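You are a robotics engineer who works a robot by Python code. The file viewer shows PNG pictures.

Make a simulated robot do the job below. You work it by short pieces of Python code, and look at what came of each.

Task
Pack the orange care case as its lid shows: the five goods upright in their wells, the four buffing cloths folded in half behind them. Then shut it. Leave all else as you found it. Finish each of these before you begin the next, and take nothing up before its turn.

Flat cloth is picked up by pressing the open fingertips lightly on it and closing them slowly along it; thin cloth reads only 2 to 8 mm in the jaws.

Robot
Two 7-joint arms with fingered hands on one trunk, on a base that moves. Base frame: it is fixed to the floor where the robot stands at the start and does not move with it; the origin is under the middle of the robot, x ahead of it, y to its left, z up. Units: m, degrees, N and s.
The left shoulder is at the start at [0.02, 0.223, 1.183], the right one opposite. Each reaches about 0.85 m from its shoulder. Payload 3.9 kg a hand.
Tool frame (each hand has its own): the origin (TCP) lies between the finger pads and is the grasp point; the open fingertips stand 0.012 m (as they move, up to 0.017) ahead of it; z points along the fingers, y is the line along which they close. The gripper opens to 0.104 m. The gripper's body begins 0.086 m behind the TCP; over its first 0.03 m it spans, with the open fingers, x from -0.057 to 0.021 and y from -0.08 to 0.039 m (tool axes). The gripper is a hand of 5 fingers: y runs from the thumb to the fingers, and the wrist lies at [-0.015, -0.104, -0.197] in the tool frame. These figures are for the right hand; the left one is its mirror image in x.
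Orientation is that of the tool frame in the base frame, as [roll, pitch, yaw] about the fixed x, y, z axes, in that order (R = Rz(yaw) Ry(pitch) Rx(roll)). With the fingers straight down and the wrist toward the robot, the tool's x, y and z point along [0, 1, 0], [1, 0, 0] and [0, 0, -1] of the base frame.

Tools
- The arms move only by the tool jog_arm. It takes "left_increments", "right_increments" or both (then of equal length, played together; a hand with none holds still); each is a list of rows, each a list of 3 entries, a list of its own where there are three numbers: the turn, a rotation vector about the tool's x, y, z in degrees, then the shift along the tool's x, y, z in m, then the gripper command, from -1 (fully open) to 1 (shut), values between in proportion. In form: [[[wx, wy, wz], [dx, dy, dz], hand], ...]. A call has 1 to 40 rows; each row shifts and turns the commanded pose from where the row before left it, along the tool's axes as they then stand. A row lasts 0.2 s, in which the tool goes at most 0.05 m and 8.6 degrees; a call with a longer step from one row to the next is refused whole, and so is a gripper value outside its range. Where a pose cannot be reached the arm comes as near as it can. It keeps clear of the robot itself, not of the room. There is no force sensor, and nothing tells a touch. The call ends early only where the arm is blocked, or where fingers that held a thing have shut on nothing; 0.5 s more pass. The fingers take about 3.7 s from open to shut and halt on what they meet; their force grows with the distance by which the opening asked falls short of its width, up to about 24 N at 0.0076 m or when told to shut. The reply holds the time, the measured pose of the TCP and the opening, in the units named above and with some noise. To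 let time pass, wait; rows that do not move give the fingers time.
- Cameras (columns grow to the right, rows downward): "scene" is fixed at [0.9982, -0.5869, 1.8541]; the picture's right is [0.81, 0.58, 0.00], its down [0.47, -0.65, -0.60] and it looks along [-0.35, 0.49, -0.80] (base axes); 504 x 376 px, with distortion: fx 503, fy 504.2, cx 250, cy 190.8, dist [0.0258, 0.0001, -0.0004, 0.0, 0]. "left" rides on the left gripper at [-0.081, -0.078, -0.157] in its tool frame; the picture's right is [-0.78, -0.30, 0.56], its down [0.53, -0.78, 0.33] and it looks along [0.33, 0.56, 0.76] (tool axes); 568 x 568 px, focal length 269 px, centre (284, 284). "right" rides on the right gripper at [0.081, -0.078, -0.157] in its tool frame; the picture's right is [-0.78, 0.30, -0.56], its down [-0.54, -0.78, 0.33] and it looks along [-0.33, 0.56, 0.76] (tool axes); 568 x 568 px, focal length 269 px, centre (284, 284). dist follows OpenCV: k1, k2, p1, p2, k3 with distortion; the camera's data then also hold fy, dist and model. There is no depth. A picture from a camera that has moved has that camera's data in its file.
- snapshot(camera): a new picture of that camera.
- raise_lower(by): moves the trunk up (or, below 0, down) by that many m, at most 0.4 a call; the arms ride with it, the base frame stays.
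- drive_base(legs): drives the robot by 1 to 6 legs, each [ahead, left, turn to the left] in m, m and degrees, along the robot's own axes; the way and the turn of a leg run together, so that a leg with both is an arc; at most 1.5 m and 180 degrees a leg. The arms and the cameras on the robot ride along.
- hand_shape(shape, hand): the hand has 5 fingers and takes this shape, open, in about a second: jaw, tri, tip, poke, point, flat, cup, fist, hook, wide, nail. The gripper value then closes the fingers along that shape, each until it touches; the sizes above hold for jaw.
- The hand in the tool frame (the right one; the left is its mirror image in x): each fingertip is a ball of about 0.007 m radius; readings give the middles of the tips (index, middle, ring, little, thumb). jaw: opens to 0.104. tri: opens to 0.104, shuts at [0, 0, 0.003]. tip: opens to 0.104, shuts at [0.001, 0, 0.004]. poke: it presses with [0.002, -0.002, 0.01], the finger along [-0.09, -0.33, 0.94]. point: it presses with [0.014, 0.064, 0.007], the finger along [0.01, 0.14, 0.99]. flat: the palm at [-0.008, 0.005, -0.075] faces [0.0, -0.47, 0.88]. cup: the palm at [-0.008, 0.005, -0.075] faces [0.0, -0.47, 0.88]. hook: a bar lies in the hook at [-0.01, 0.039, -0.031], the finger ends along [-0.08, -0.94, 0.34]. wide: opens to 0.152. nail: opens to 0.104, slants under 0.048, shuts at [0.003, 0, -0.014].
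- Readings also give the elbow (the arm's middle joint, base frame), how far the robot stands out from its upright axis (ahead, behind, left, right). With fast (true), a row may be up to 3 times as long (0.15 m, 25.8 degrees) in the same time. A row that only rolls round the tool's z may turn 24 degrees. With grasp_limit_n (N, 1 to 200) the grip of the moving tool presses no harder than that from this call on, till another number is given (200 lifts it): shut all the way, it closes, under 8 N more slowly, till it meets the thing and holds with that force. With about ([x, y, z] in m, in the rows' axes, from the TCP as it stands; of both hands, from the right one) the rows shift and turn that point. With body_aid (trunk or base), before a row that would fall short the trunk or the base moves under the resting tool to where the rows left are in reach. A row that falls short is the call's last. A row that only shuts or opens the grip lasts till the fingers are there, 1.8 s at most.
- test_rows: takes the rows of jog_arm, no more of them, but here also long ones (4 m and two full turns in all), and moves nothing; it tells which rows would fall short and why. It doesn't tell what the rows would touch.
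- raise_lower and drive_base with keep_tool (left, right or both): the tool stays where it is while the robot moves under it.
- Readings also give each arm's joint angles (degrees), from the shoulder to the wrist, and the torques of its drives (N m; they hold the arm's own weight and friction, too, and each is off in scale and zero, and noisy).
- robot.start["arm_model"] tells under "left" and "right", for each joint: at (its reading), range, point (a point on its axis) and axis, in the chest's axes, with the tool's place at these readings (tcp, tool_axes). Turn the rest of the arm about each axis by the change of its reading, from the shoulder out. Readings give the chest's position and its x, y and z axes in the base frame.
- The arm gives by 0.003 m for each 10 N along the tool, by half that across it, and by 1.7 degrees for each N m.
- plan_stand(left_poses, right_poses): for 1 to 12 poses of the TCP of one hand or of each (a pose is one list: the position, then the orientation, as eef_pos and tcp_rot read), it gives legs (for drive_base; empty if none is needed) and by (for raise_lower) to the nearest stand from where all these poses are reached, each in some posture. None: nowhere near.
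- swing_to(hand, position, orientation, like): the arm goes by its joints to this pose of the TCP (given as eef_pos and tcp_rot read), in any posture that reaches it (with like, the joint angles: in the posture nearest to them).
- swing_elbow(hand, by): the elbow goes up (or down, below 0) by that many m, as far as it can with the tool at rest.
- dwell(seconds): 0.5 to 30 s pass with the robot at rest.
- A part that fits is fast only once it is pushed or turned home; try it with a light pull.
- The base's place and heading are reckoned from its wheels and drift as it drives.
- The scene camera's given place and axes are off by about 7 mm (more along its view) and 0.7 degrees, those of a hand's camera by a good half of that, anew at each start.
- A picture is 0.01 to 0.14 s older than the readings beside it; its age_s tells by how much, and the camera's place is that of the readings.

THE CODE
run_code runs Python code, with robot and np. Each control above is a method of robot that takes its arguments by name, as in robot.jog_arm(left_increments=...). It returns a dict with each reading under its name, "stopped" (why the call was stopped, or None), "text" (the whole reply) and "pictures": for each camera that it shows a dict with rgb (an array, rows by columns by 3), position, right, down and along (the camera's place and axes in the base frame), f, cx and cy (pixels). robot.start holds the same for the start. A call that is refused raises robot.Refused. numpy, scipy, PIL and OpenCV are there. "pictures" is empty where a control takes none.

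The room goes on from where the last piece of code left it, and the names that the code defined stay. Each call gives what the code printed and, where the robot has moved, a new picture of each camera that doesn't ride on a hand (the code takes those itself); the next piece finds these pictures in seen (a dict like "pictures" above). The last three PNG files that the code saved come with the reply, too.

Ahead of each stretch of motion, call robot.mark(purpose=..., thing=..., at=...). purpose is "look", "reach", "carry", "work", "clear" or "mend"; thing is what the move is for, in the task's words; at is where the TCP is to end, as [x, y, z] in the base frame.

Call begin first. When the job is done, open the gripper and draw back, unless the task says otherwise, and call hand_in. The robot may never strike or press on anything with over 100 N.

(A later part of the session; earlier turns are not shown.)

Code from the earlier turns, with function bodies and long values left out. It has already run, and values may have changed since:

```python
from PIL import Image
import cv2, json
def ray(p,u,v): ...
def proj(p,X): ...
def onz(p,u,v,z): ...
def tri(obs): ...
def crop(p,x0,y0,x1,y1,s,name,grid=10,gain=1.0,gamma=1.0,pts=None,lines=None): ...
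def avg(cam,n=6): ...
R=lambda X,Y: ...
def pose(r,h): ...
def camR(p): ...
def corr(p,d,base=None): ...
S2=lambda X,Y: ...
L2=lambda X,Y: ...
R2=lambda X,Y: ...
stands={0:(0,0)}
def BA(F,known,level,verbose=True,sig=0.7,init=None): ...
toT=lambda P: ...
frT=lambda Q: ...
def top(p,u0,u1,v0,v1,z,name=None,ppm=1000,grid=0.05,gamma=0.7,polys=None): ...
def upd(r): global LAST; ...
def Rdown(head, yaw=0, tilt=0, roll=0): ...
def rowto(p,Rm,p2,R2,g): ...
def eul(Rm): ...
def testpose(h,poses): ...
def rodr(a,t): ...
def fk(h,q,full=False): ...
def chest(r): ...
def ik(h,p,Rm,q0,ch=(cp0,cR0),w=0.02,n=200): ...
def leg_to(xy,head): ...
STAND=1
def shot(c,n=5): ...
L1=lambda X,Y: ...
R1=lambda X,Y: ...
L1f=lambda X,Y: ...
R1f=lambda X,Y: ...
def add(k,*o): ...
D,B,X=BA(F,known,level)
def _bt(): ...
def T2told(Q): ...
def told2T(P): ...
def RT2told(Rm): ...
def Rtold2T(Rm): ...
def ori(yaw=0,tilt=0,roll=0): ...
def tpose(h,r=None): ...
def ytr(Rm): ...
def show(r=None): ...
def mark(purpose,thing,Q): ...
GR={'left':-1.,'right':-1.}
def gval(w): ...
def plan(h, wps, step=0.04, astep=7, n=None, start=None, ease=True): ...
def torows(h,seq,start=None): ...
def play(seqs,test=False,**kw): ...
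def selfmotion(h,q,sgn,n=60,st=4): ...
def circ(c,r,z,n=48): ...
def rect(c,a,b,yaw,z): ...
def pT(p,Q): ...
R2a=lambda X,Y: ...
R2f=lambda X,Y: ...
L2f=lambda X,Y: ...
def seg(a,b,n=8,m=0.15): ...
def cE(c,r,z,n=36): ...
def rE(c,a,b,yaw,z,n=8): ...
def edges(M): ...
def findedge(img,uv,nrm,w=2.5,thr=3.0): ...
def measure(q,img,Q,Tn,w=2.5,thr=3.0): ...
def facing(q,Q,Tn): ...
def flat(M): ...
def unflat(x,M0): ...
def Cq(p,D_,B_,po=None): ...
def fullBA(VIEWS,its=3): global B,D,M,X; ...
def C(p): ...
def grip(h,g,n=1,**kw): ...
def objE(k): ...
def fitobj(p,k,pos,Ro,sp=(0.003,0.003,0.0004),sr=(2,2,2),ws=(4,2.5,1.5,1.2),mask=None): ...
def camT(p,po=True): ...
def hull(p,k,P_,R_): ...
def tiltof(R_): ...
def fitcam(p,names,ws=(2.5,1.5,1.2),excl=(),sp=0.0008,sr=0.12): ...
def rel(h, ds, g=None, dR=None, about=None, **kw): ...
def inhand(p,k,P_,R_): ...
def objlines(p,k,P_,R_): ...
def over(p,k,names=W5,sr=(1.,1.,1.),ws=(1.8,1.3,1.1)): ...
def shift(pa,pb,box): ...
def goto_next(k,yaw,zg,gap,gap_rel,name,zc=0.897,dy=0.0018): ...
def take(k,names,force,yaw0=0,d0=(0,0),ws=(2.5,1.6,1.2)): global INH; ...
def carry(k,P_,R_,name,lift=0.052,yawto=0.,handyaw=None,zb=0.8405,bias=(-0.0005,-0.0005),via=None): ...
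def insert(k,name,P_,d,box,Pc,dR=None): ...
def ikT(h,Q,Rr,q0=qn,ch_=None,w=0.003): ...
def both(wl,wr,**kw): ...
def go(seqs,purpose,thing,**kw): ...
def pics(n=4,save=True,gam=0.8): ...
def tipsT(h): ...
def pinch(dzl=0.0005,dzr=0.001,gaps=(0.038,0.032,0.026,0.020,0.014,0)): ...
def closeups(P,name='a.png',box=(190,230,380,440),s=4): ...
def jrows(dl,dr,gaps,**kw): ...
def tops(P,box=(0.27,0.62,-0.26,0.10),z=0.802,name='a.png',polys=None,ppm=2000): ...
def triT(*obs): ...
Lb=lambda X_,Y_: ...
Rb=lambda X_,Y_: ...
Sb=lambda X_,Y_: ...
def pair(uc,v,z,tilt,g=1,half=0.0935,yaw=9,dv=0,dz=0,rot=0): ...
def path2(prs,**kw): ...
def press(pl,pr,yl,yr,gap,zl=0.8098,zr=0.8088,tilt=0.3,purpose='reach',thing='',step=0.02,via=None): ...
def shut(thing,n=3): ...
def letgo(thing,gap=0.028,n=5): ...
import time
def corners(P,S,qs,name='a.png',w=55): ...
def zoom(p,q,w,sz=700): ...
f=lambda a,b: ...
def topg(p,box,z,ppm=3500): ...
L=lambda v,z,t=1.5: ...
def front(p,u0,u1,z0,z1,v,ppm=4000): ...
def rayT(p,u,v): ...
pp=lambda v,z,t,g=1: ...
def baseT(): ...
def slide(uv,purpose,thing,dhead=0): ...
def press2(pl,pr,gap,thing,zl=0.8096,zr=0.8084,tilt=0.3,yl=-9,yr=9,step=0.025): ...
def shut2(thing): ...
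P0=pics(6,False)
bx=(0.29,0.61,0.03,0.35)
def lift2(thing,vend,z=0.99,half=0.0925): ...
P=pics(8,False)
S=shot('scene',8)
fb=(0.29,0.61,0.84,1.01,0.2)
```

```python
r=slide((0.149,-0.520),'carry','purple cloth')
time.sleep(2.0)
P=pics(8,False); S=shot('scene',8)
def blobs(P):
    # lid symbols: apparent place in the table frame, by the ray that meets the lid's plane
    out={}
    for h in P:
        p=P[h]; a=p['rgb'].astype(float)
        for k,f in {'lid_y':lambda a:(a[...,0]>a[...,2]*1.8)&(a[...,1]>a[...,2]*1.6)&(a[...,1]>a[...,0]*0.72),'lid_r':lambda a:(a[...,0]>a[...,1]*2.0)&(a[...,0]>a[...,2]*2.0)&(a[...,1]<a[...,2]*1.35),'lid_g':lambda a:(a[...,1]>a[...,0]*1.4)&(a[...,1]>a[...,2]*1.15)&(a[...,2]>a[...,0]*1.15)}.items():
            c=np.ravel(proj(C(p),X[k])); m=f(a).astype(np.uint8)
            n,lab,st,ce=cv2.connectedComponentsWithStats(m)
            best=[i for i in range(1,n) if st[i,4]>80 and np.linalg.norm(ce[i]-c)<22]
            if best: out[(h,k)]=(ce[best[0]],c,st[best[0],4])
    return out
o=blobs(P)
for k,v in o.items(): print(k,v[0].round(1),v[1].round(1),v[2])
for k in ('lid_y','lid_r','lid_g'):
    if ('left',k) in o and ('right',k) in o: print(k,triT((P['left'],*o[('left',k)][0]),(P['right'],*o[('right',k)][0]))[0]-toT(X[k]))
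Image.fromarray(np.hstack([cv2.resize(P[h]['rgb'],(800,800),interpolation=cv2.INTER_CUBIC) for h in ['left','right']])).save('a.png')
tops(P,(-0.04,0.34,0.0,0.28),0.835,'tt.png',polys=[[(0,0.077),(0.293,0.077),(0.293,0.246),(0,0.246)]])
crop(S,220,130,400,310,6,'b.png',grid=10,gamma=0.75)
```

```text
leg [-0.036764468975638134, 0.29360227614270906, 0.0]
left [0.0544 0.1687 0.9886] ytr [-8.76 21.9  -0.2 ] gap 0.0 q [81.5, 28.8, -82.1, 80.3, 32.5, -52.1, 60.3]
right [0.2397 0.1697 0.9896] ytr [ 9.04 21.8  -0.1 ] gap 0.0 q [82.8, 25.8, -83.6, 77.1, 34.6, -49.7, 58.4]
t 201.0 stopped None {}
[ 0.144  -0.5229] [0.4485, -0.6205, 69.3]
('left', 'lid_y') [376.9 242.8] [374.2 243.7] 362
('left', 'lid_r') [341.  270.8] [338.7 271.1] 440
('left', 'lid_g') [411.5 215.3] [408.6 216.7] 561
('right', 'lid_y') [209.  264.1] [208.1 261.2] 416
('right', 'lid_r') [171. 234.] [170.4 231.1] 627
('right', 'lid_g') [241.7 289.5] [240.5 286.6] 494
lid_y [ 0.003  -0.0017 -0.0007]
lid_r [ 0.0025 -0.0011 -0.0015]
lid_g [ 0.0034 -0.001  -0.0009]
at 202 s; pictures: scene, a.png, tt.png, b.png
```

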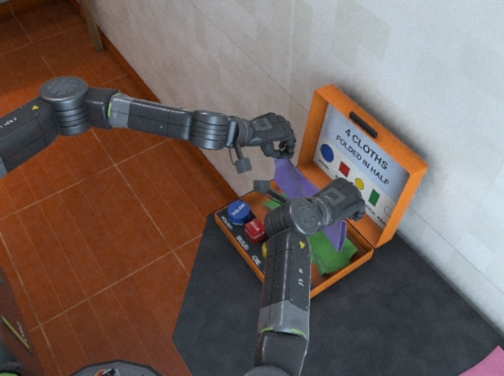

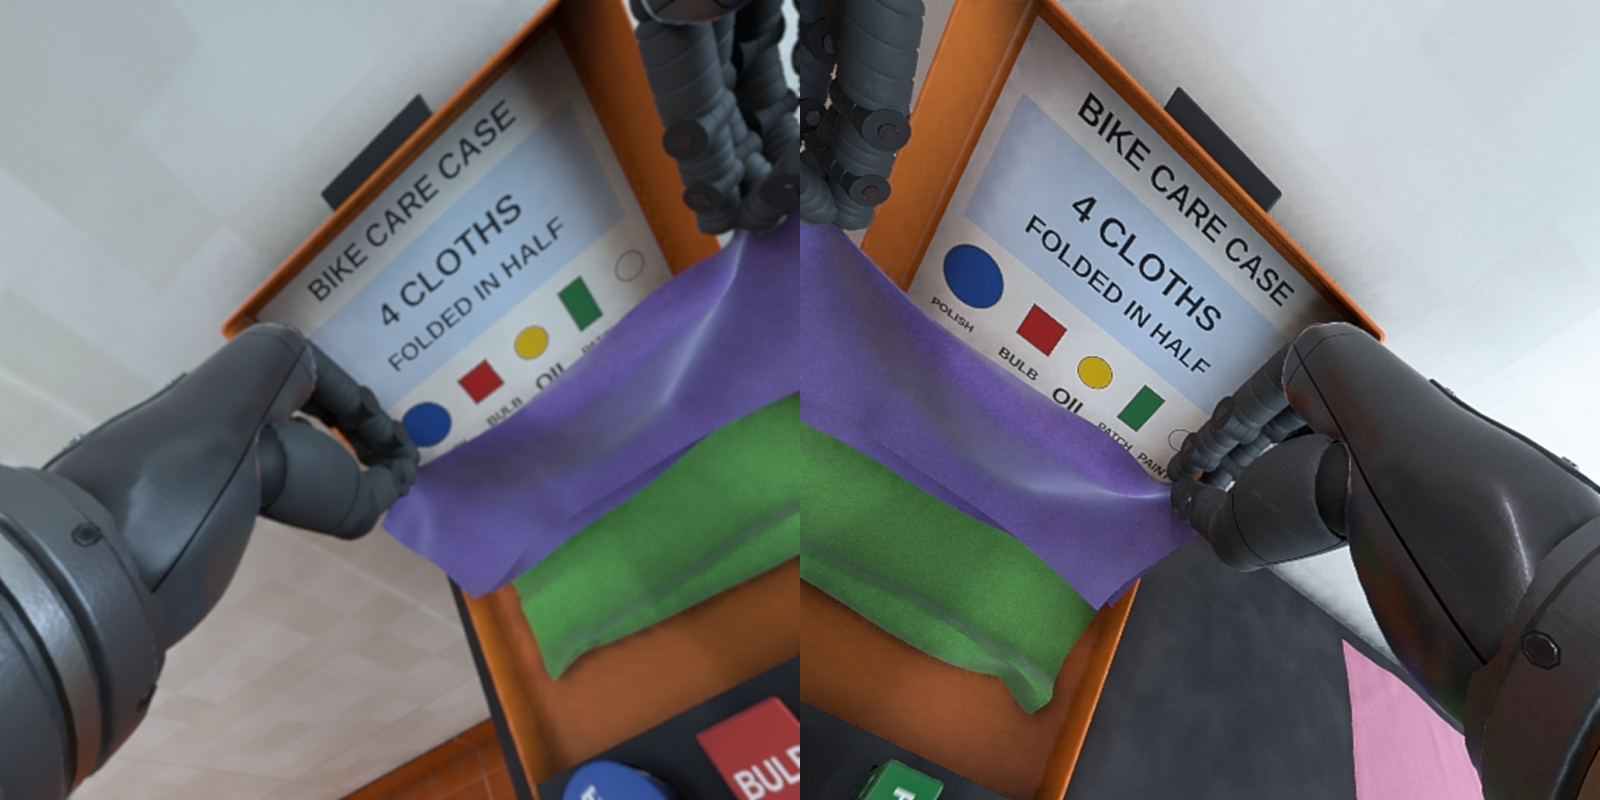

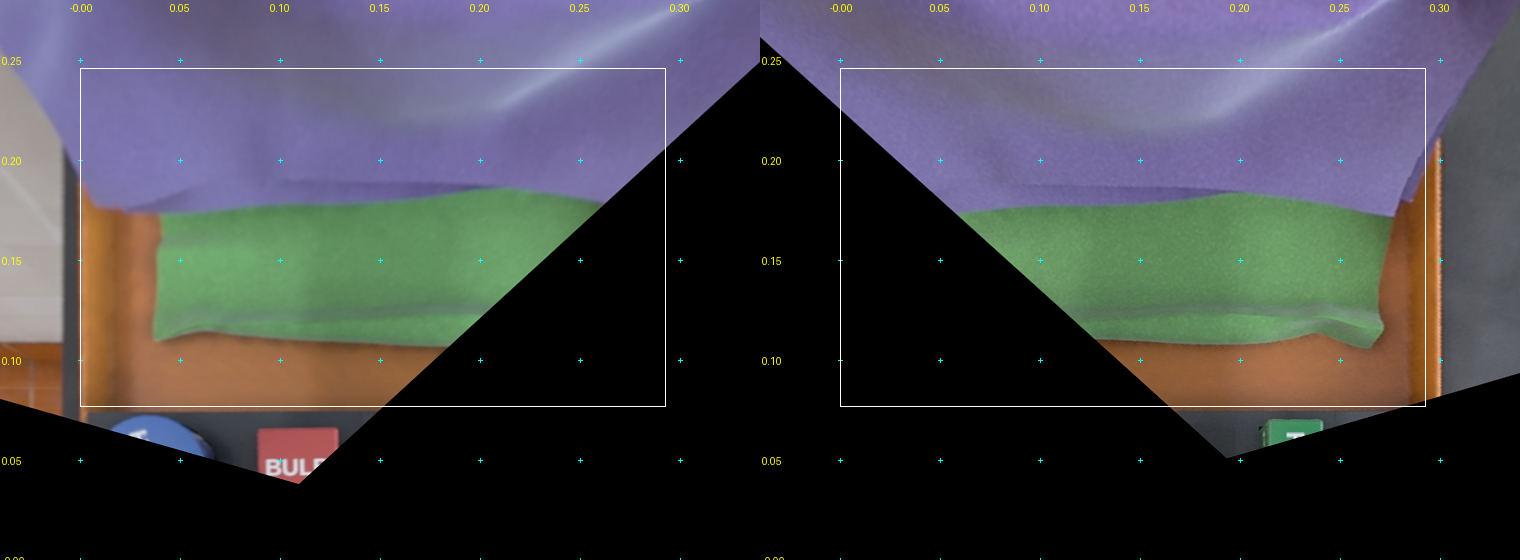

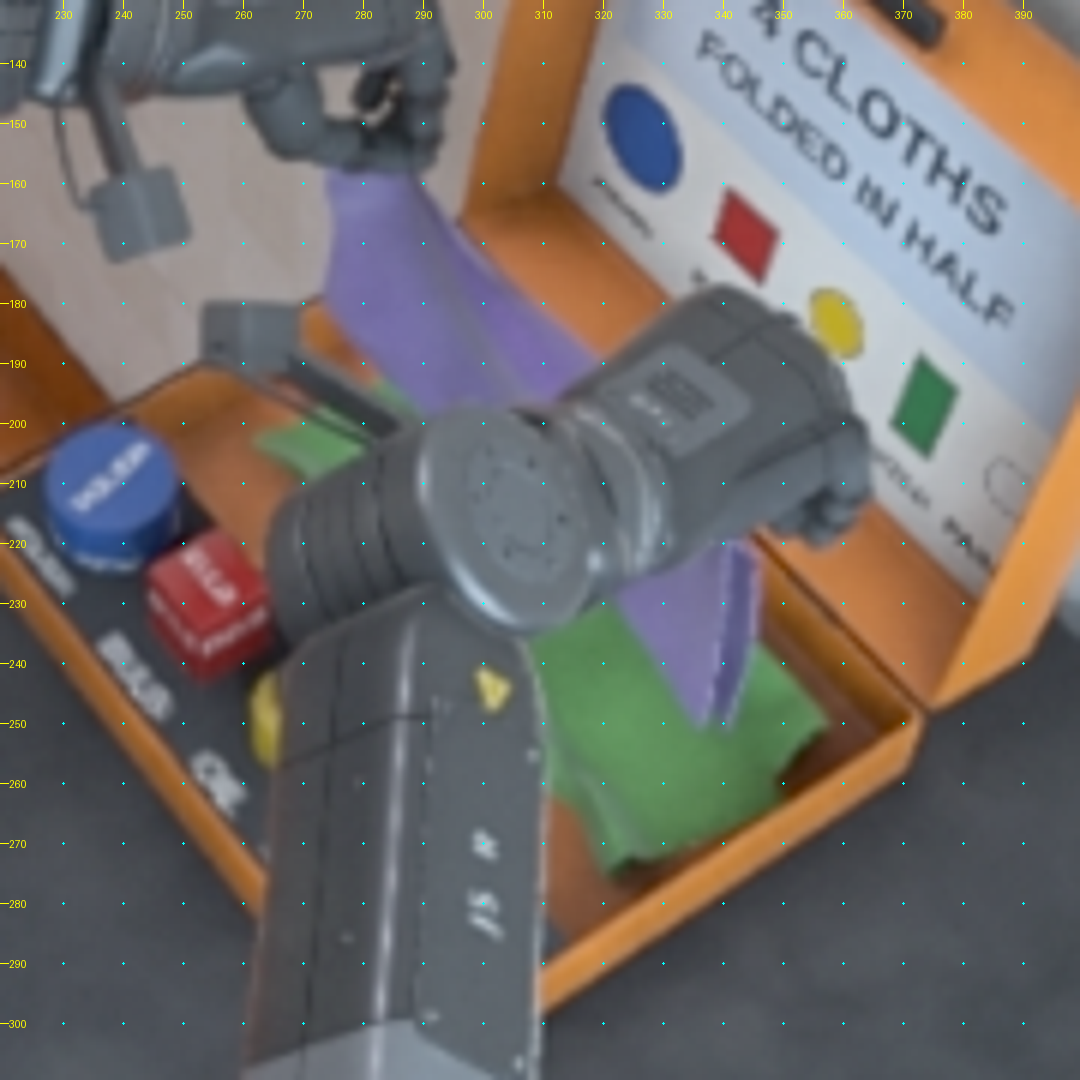

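```python
def rereg(du,dv):
    global STAND
    n=max(stands)+1; stands[n]=stands[STAND]; b=B[STAND].copy()
    d=frT(np.array([du,dv,0.]))-frT(np.zeros(3)); b[:2]-=np.ravel(d)[:2]; B[n]=b; STAND=n
rereg(0.003,-0.0012)
for p in P.values(): p['stand']=STAND
print([ (k,(triT((P['left'],*o[('left',k)][0]),(P['right'],*o[('right',k)][0]))[0]-toT(X[k])).round(4)) for k in ('lid_y','lid_g')])
show()
print('RF',triT((P['right'],211.1,432.6),(S,336.5,250.5)))
print('RB',triT((P['right'],221,430.5),(S,340.5,251)))
print('LF',triT((P['left'],333.2,422.7),(S,273.5,181)))
print('green RF',triT((P['right'],(1033-800)*.71-.5,712*.71-.5),(S,321,275.5)))
print('green RB',triT((P['right'],(1033-800)*.71-.5,712*.71-.5),(S,321,275.5)))
```

```text
[('lid_y', array([-0.    , -0.0005, -0.0007])), ('lid_g', array([ 0.0004,  0.0002, -0.0009]))]
left [0.0514 0.1699 0.9886] ytr [-8.76 21.9  -0.2 ] gap 0.0 q [81.5, 28.8, -82.1, 80.3, 32.5, -52.1, 60.3]
right [0.2367 0.1709 0.9896] ytr [ 9.04 21.8  -0.1 ] gap 0.0 q [82.8, 25.8, -83.6, 77.1, 34.6, -49.7, 58.4]
t 201.0 stopped None {}
RF (array([0.2632, 0.1584, 0.8661]), [array([ 0.5, -0.9]), array([-0.2,  0.2])])
RB (array([0.2702, 0.1634, 0.8686]), [array([ 0.5, -1.1]), array([-0.3,  0.3])])
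LF (array([0.0101, 0.1698, 0.8498]), [array([2.7, 2.1]), array([ 0.5, -1.2])])
green RF (array([0.2708, 0.1158, 0.8072]), [array([-0.1,  0.1]), array([ 0.1, -0. ])])
green RB (array([0.2708, 0.1158, 0.8072]), [array([-0.1,  0.1]), array([ 0.1, -0. ])])
at 202 s; pictures: none, as the robot has not moved
```

```python
def lay2(thing,dz=0,uc=0.149,half=0.093,vb=0.239,vf=0.119,dzh=0):
    pp=lambda v,z,t,g=1,d=0: pair(uc,v,z+dz,t,g=g,half=half,dz=d)
    go(path2([pp(0.21,0.978,24),pp(vb,0.954,26,d=dzh),pp(vb-0.001,0.936,25,d=dzh),pp(vb-0.029,0.906,20),pp((vb+vf)/2-0.012,0.868,11),pp(vf+0.015,0.842,4),pp(vf,0.832,1.5)],step=0.015),'carry',thing)
    letgo(thing,gap=0.02,n=4)
    g=gval(0.048)
    go(path2([pp(vf,0.86,3,gval(0.022)),pp(0.135,0.905-dz,9,gval(0.036)),pp(0.15,0.935-dz,14,g)],step=0.022),'clear',thing)
def look_case():
    global P,S
    time.sleep(0.8); P=pics(10,False); S=shot('scene',10)
    a=top(P['left'],-0.02,0.32,0.04,0.27,0.815,'x.png',3000,grid=0.02); b=top(P['right'],-0.02,0.32,0.04,0.27,0.815,'x.png',3000,grid=0.02)
    Image.fromarray(np.vstack([np.array(a),np.array(b)])).save('tt.png')
    crop(S,220,130,400,310,6,'b.png',grid=0,gamma=0.75)
    Image.fromarray(np.hstack([cv2.resize(P[h]['rgb'],(800,800),interpolation=cv2.INTER_CUBIC) for h in ['left','right']])).save('a.png')
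lay2('purple cloth',dzh=-0.003)
look_case()
```

```text
left [0.0564 0.1192 0.8319] ytr [-8.96  1.3   0.1 ] gap 0.0 q [73.5, 23.0, -87.1, 69.3, 45.7, -52.6, 52.0]
right [0.2427 0.1188 0.8319] ytr [8.94 1.6  0.1 ] gap 0.0 q [74.3, 21.5, -88.4, 67.4, 47.6, -50.2, 49.7]
t 206.1 stopped None {"left joints allow a turn about the tool's z of": [70.0, -80.0], "right joints allow a turn about the tool's z of": [80.0, -60.0]}
left [0.0565 0.119  0.8355] ytr [-8.96  1.3   0.1 ] gap 0.0196 q [73.7, 23.2, -86.9, 69.8, 45.8, -53.0, 52.0]
right [0.2425 0.1185 0.8352] ytr [8.94 1.6  0.1 ] gap 0.021 q [74.5, 21.7, -88.3, 67.8, 47.7, -50.6, 49.7]
t 207.9 stopped None {"left joints allow a turn about the tool's z of": [70.0, -80.0], "right joints allow a turn about the tool's z of": [80.0, -60.0]}
left [0.0565 0.1495 0.9341] ytr [-8.86 14.1  -0.1 ] gap 0.0473 q [78.9, 27.4, -83.8, 78.4, 37.4, -53.5, 57.9]
right [0.2417 0.1506 0.9351] ytr [ 9.04 13.7  -0.1 ] gap 0.0476 q [80.5, 25.3, -85.6, 75.4, 40.5, -51.1, 55.2]
t 209.7 stopped None {"left joints allow a turn about the tool's z of": [90.0, -100.0], "right joints allow a turn about the tool's z of": [90.0, -30.0]}
at 210 s; pictures: scene, tt.png, b.png, a.png
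```

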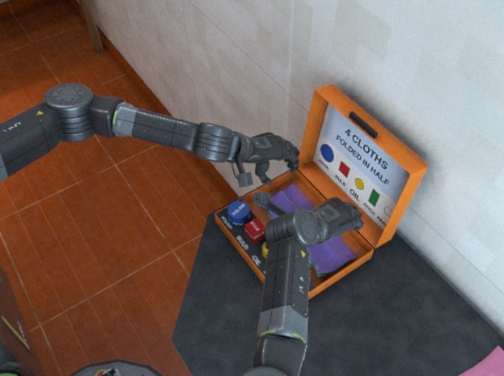

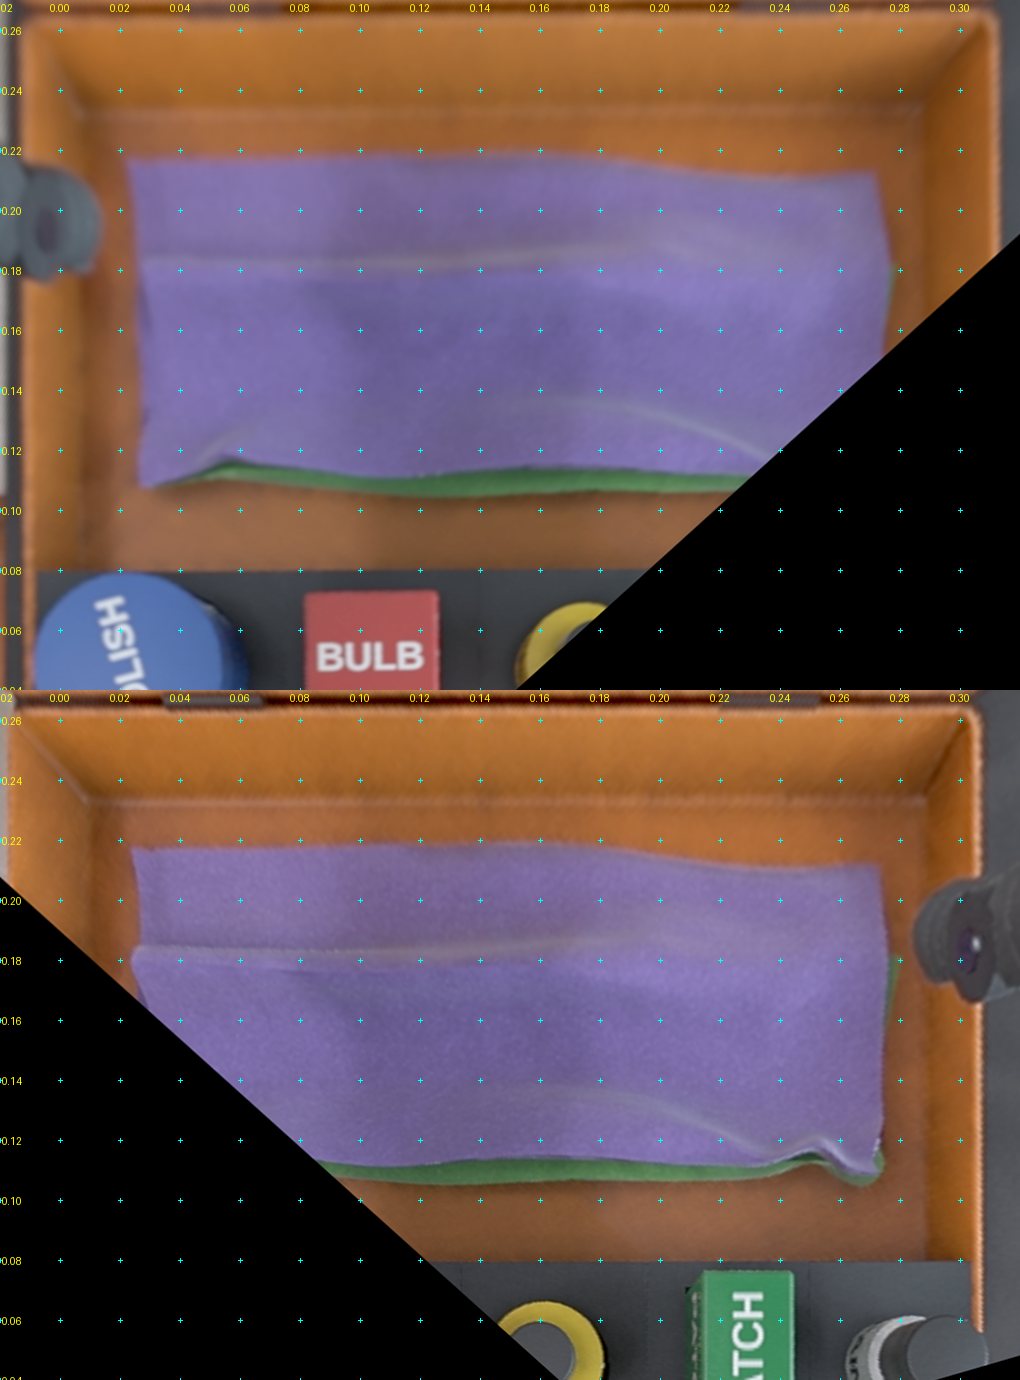

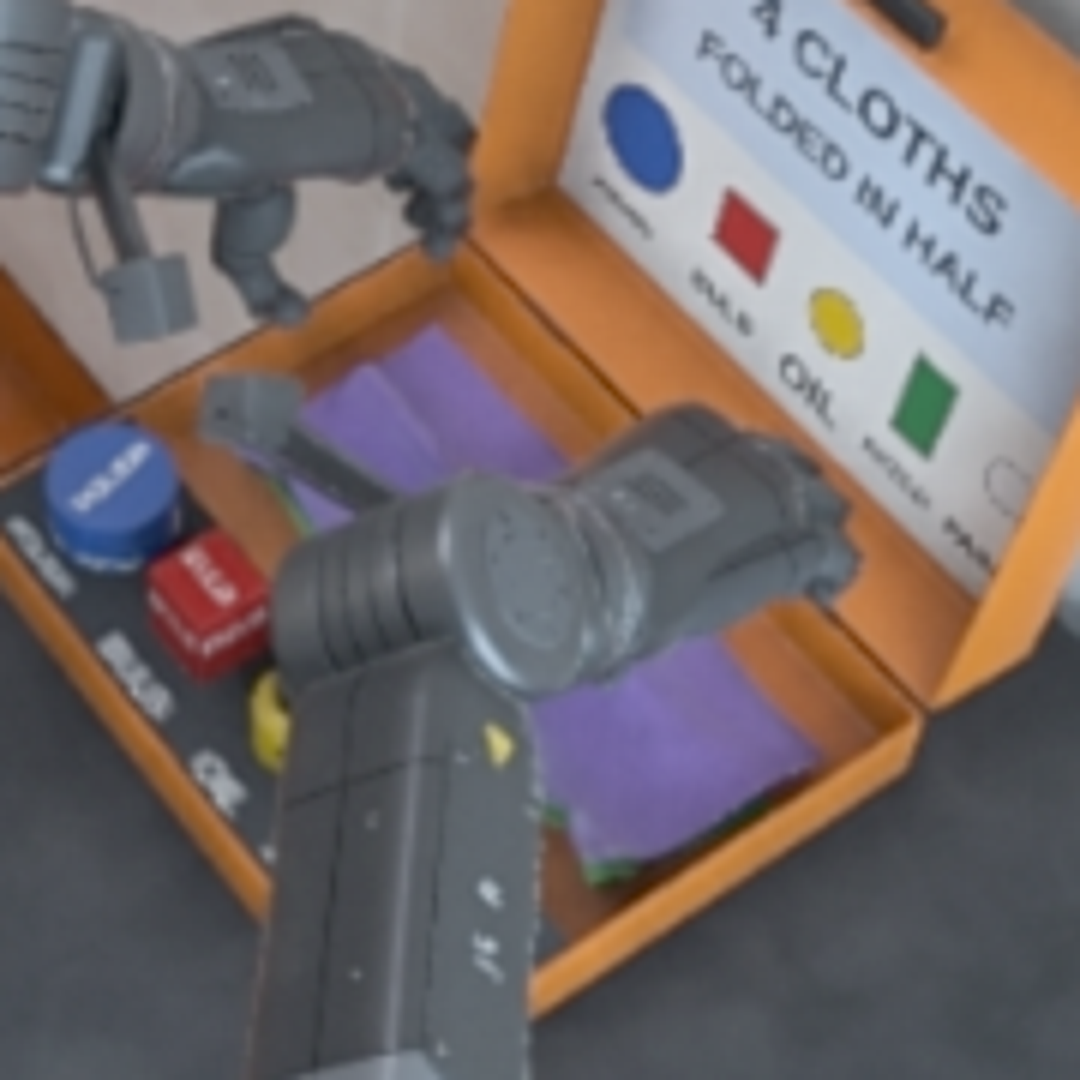

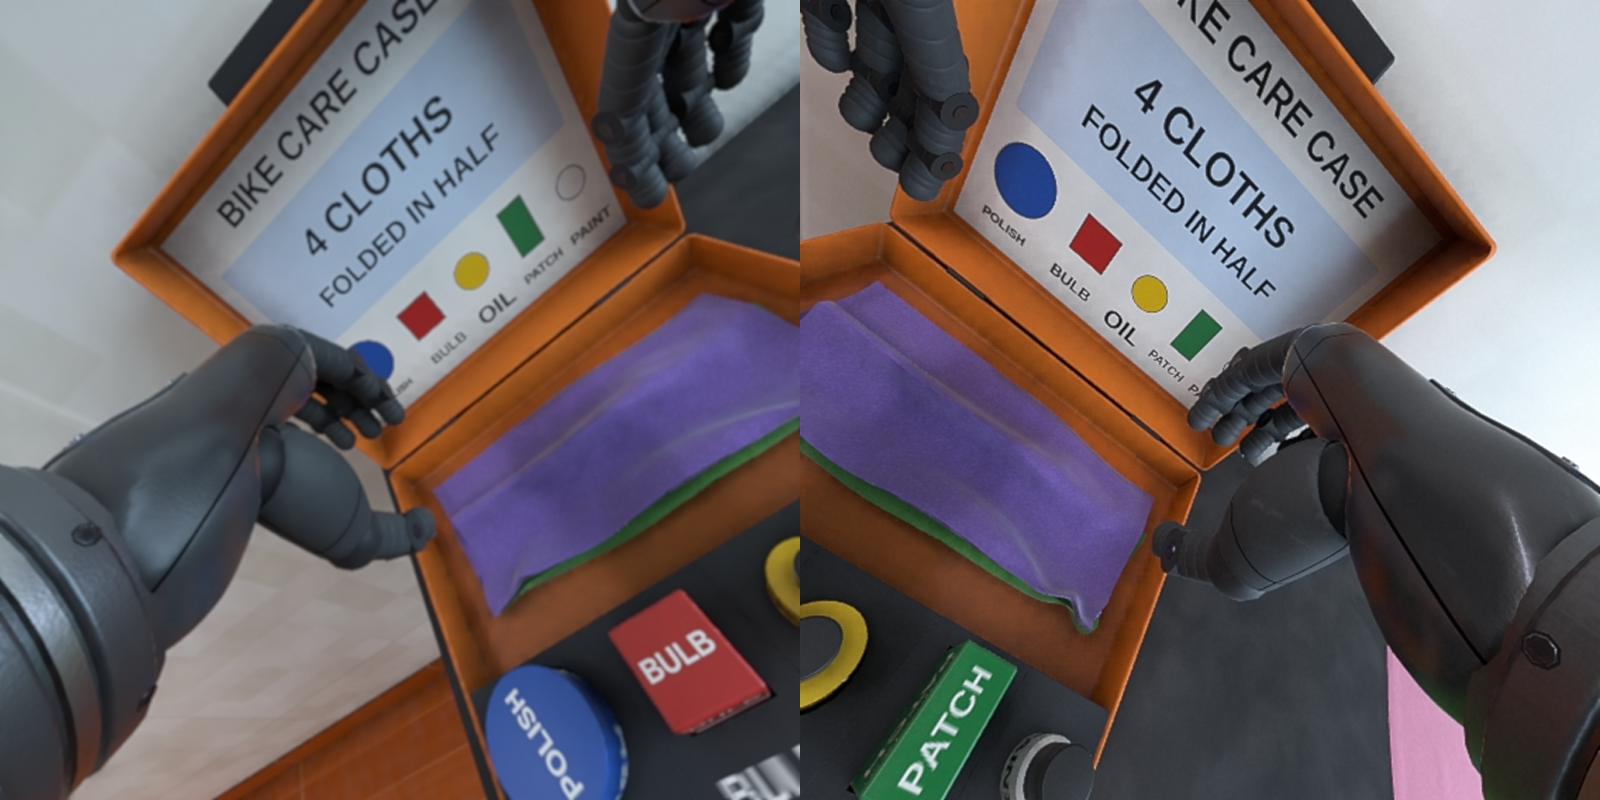

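```python
b=baseT(); print(b)
for ahead in (0.43,0.51,0.58):
    sq=path2([pair(b[0],b[1]+ahead+0.05,0.93,8,g=GR['left']),pair(b[0],b[1]+ahead,0.87,0.3,g=GR['left'])])
    print(ahead,play(sq,test=True)[:60])
    for h,s,y in (('left',-1,-9),('right',1,9)):
        try: print(h,ikT(h,[b[0]+s*0.0935,b[1]+ahead,0.81],ori(y,0.3)))
        except Exception as e: print(e)
st=robot.start['pictures']
Image.fromarray(np.hstack([cv2.resize(st[h]['rgb'],(800,800),interpolation=cv2.INTER_CUBIC) for h in ['left','right']])).save('a.png')
```

```text
[ 0.141  -0.5217]
0.43 every row is in reach
left fingertips at the last pose, as n
left (array([ 65.,  41., -94., 118.,  25., -72.,  81.]), 0.0, 0.0, array([-0.275, -0.257,  1.063]))
right (array([ 66.,  38., -94., 116.,  25., -71.,  80.]), 0.0, 0.0, array([ 0.555, -0.266,  1.062]))
0.51 every row is in reach
left fingertips at the last pose, as n
left (array([ 69.,  36., -92., 101.,  32., -63.,  72.]), 0.0, 0.0, array([-0.253, -0.237,  1.072]))
right (array([ 69.,  33., -92.,  99.,  33., -62.,  70.]), 0.0, 0.0, array([ 0.531, -0.245,  1.071]))
0.58 every row is in reach
left fingertips at the last pose, as n
left (array([ 71.,  30., -90.,  85.,  39., -56.,  62.]), 0.0, 0.0, array([-0.222, -0.217,  1.076]))
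right (array([ 71.,  27., -90.,  82.,  40., -55.,  60.]), 0.0, 0.0, array([ 0.499, -0.225,  1.075]))
at 210 s; pictures: scene, a.png
```

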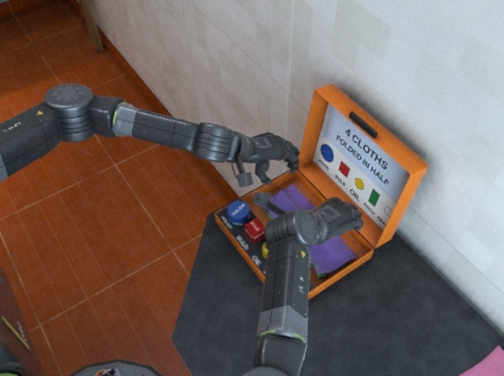

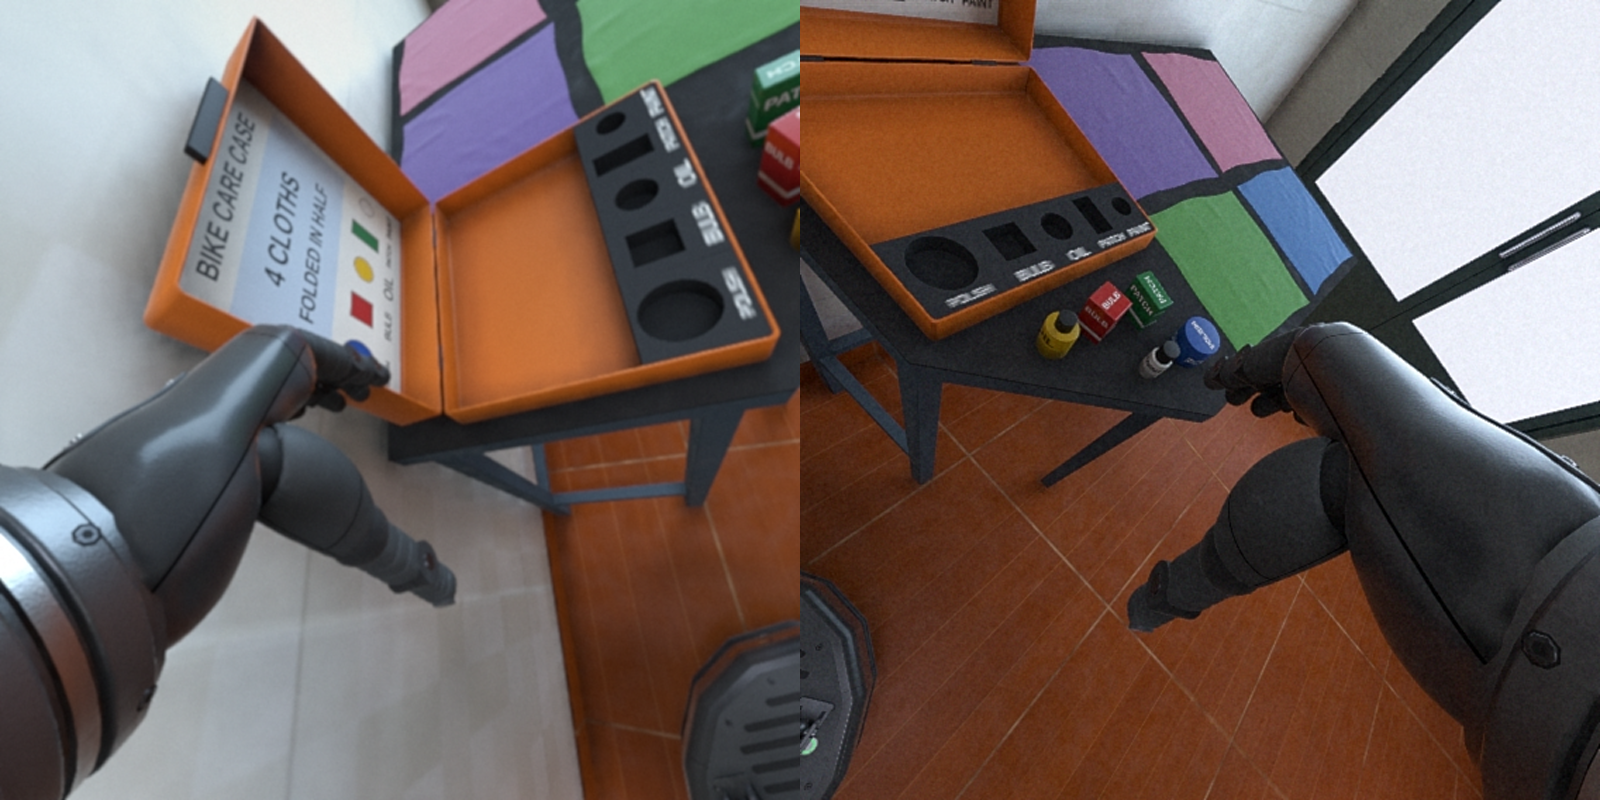

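```python
p=dict(st['right']); p['cam']='right'; p['stand']=0
top(p,-0.3,2.6,-1.6,0.5,0.0,'a.png',450,grid=0.2,gamma=0.55)
crop(p,280,0,568,330,4,'b.png',grid=20,gamma=0.55)
```

```text
at 210 s; pictures: a.png, b.png
```

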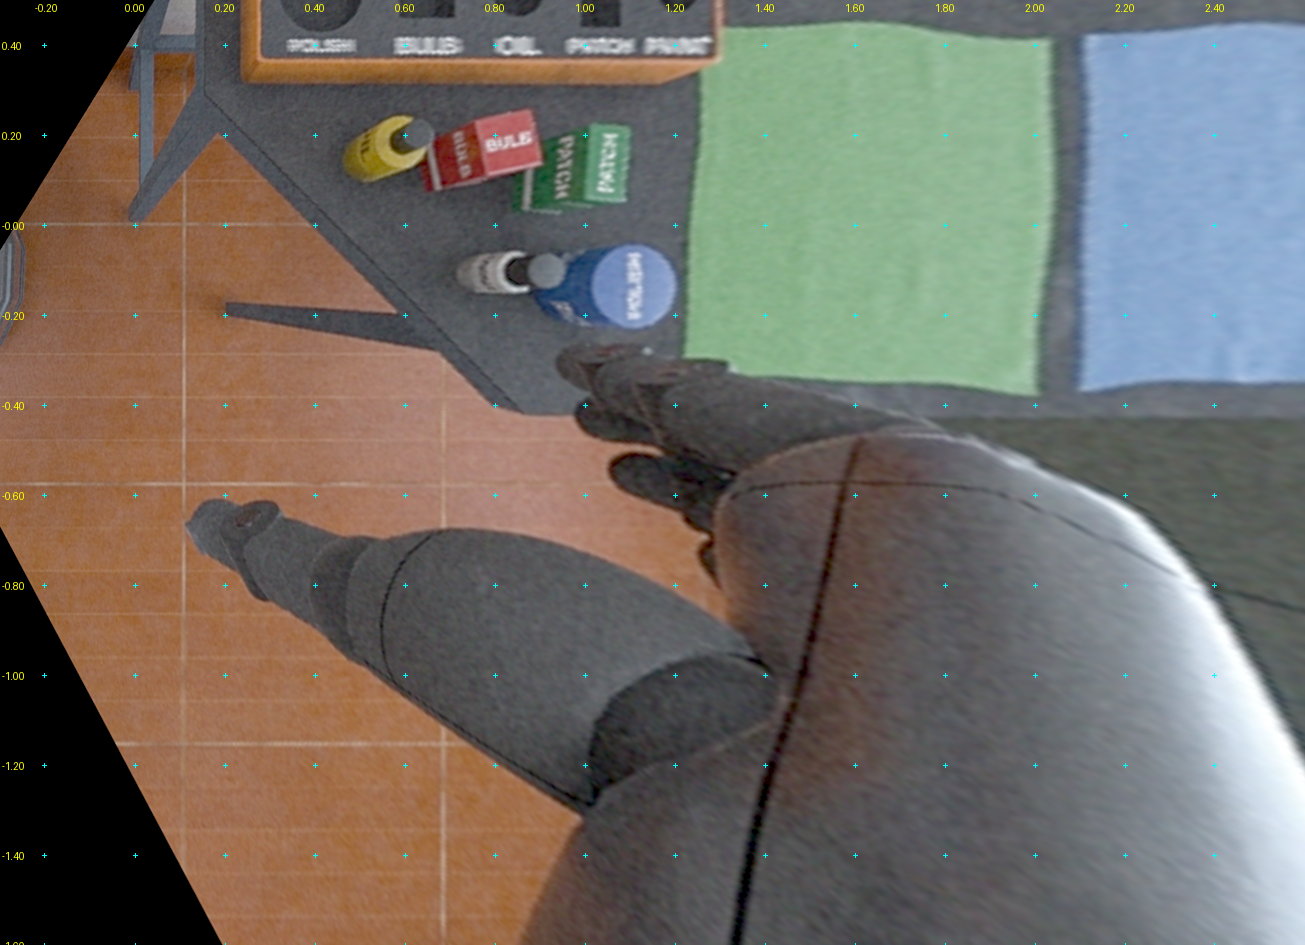

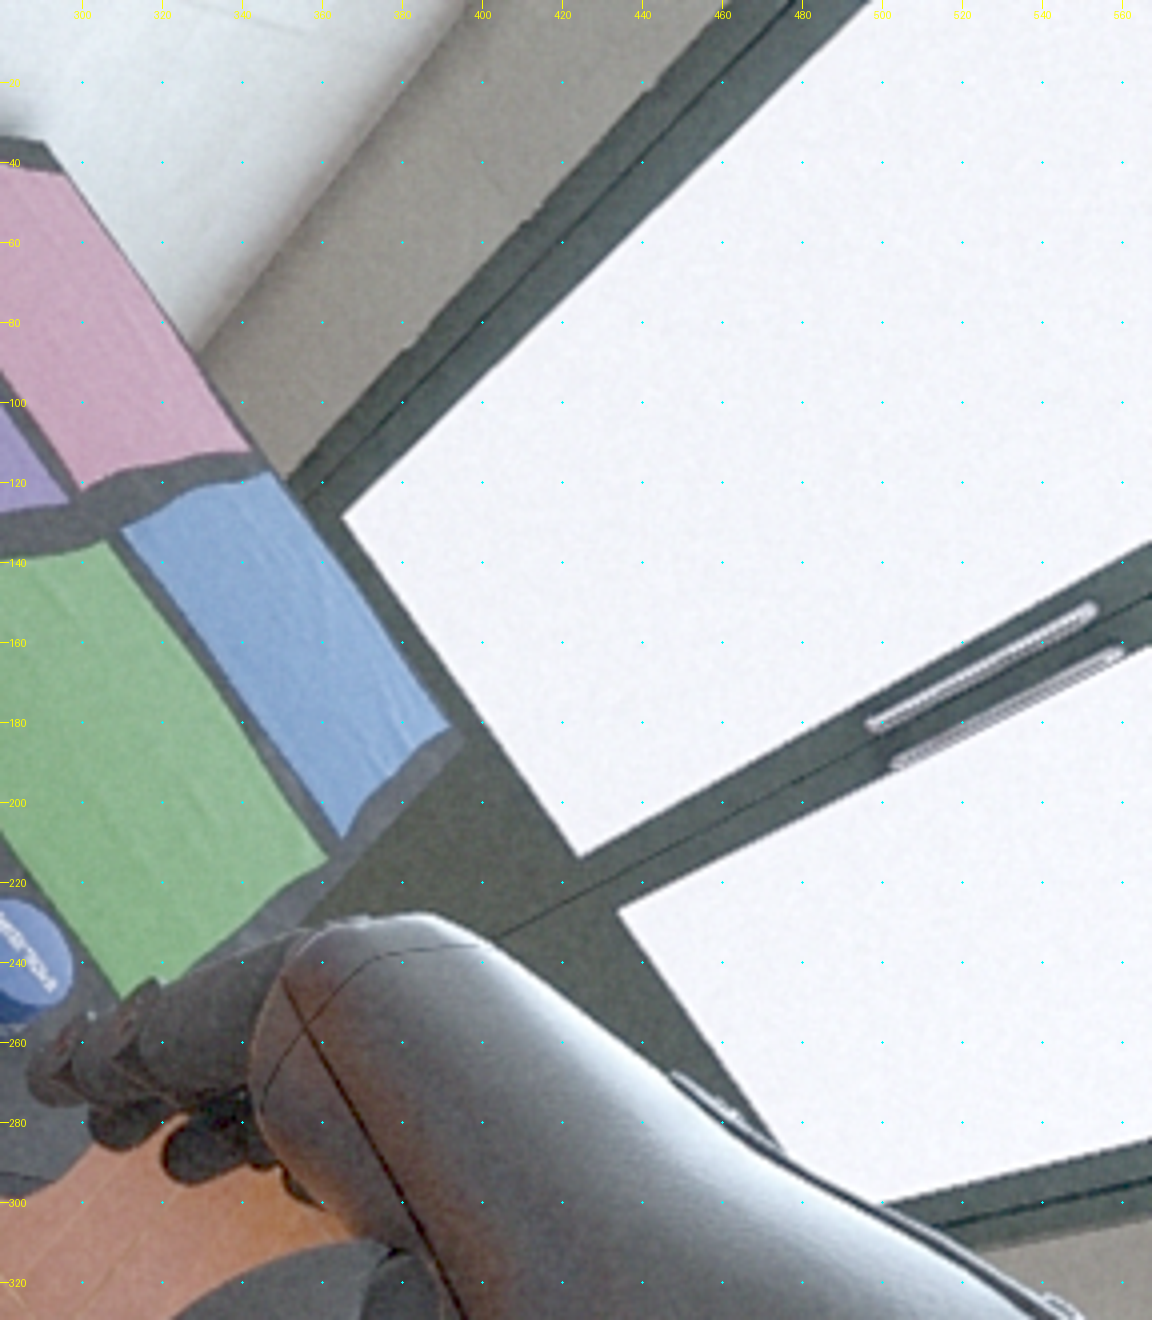

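```python
r=slide((0.712,-0.764),'reach','blue cloth')
P=pics(8,False)
tops(P,(0.54,0.90,-0.26,0.08),0.802,'tt.png',polys=[[(0.593,-0.220),(0.845,-0.219),(0.845,0.035),(0.594,0.033)]])
Image.fromarray(np.hstack([cv2.resize(P[h]['rgb'],(800,800),interpolation=cv2.INTER_CUBIC) for h in ['left','right']])).save('a.png')
```

```text
leg [-0.23168329648252586, -0.5753463901755906, 0.0]
left [ 0.6309 -0.0946  0.9351] ytr [-8.06 14.2  -0.1 ] gap 0.0473 q [79.0, 27.4, -83.7, 78.4, 37.4, -53.6, 57.8]
right [ 0.8171 -0.091   0.9353] ytr [ 9.84 13.7   0.  ] gap 0.0479 q [80.5, 25.3, -85.6, 75.4, 40.6, -51.1, 55.1]
t 213.7 stopped None {}
[ 0.7242 -0.7607] [0.9174, -1.0416, 69.9]
at 214 s; pictures: scene, tt.png, a.png
```

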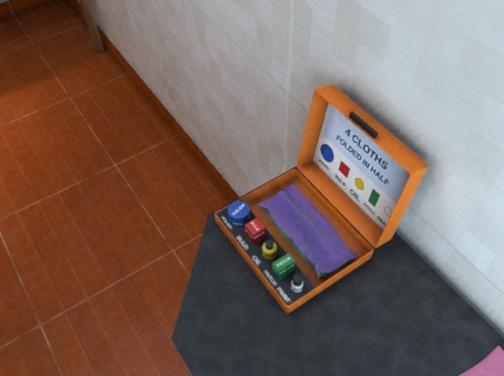

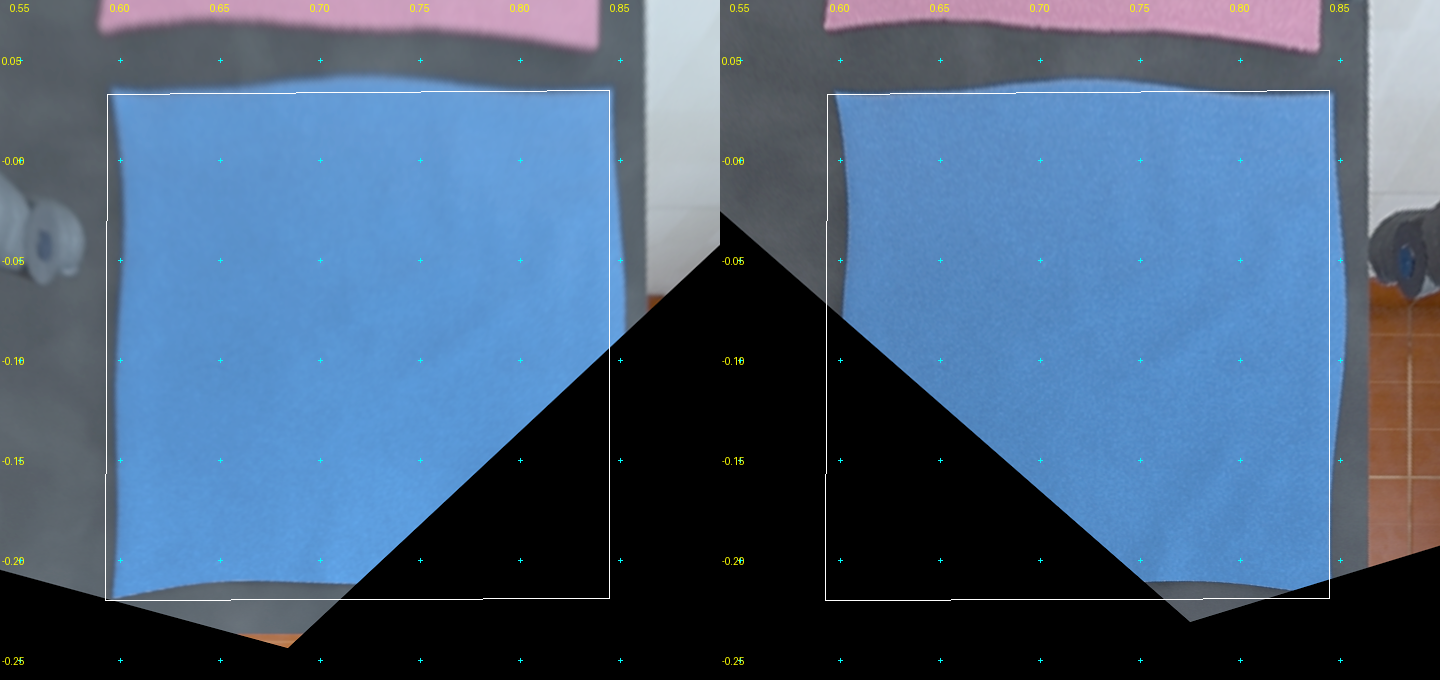

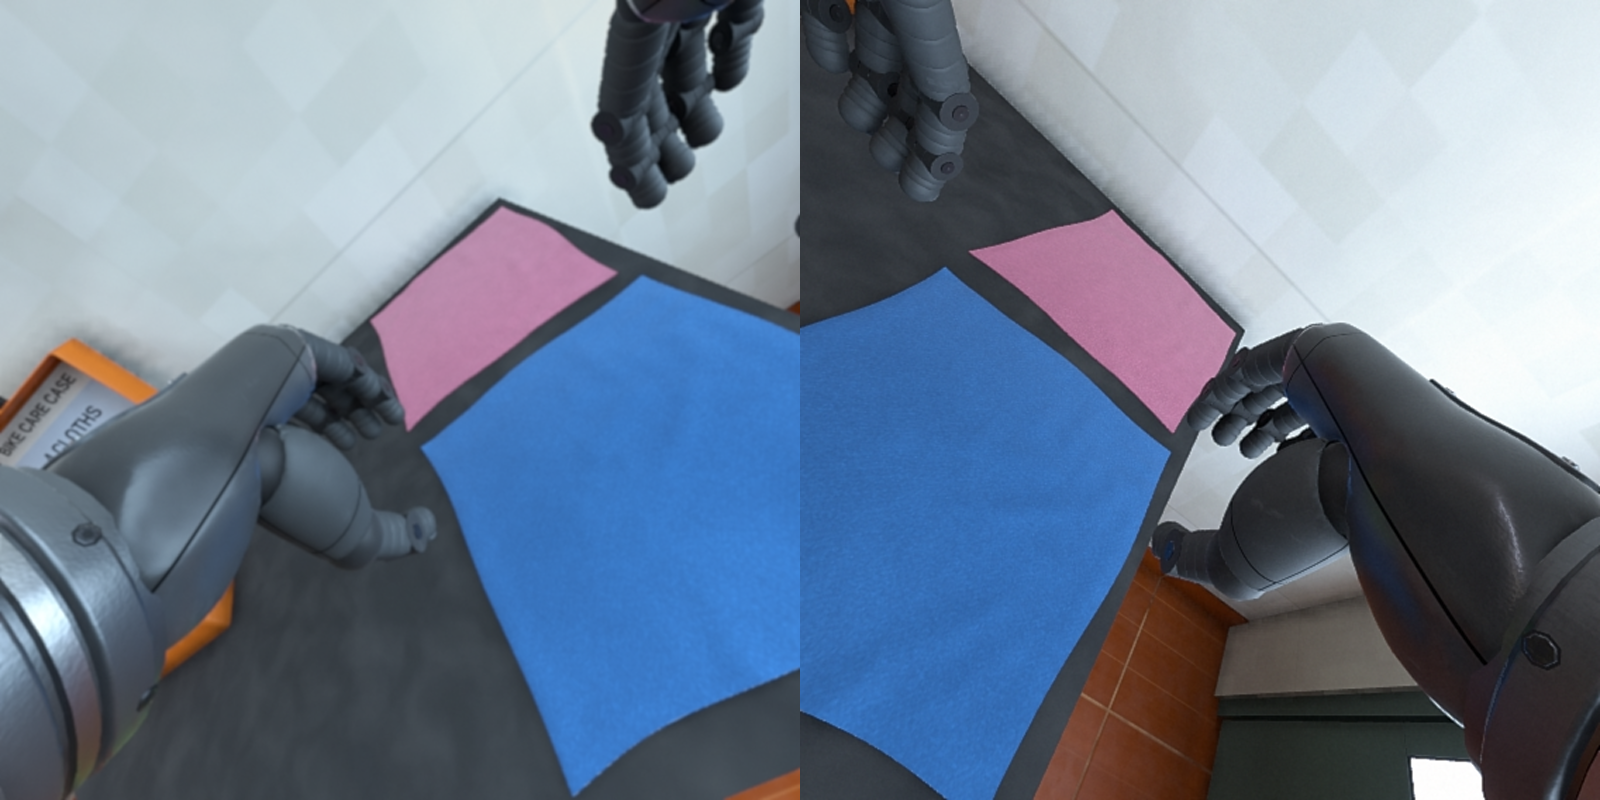

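```python
S=shot('scene',16); crop(S,225,170,385,320,7,'b.png',grid=0,gamma=0.8)
press2((0.6325,-0.088),(0.8195,-0.0885),0.049,'blue cloth')
shut2('blue cloth')
P=pics(8,False)
tops(P,(0.57,0.89,-0.25,0.07),0.802,'tt.png',ppm=2200)
```

```text
left [ 0.6322 -0.0876  0.8116] ytr [-8.86  0.3   0.  ] gap 0.0479 q [72.8, 15.1, -86.1, 51.0, 52.6, -46.2, 40.0]
right [ 0.8191 -0.0886  0.8101] ytr [9.14 0.4  0.  ] gap 0.0483 q [73.4, 13.7, -87.8, 49.7, 54.1, -45.1, 39.4]
t 216.2 stopped None {"left joints allow a turn about the tool's z of": [40.0, -50.0], "right joints allow a turn about the tool's z of": [50.0, -30.0]}
[16.14, 0.28, 5.44, 0.82, 0.08, 0.23, -0.38]
[18.14, -0.27, 4.73, -0.09, -0.11, 0.3, 0.02]
[[ 0.6421 -0.0576  0.808 ]
 [ 0.6262 -0.0549  0.8079]
 [ 0.6092 -0.0508  0.8116]
 [ 0.6265 -0.1187  0.8079]] [[ 0.8081 -0.0587  0.8069]
 [ 0.8254 -0.0564  0.8061]
 [ 0.8412 -0.0522  0.8092]
 [ 0.8251 -0.1195  0.8073]]
left [ 0.6315 -0.0878  0.8102] ytr [-8.86  0.3   0.  ] gap 0.0024 q [72.7, 15.2, -86.1, 51.1, 52.5, -46.1, 40.1]
right [ 0.8192 -0.0888  0.8086] ytr [9.04 0.4  0.  ] gap 0.0 q [73.3, 13.8, -87.9, 49.8, 53.9, -44.9, 39.8]
t 219.2 stopped None {"left joints allow a turn about the tool's z of": [40.0, -50.0], "right joints allow a turn about the tool's z of": [50.0, -30.0]}
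at 219 s; pictures: scene, b.png, tt.png
```

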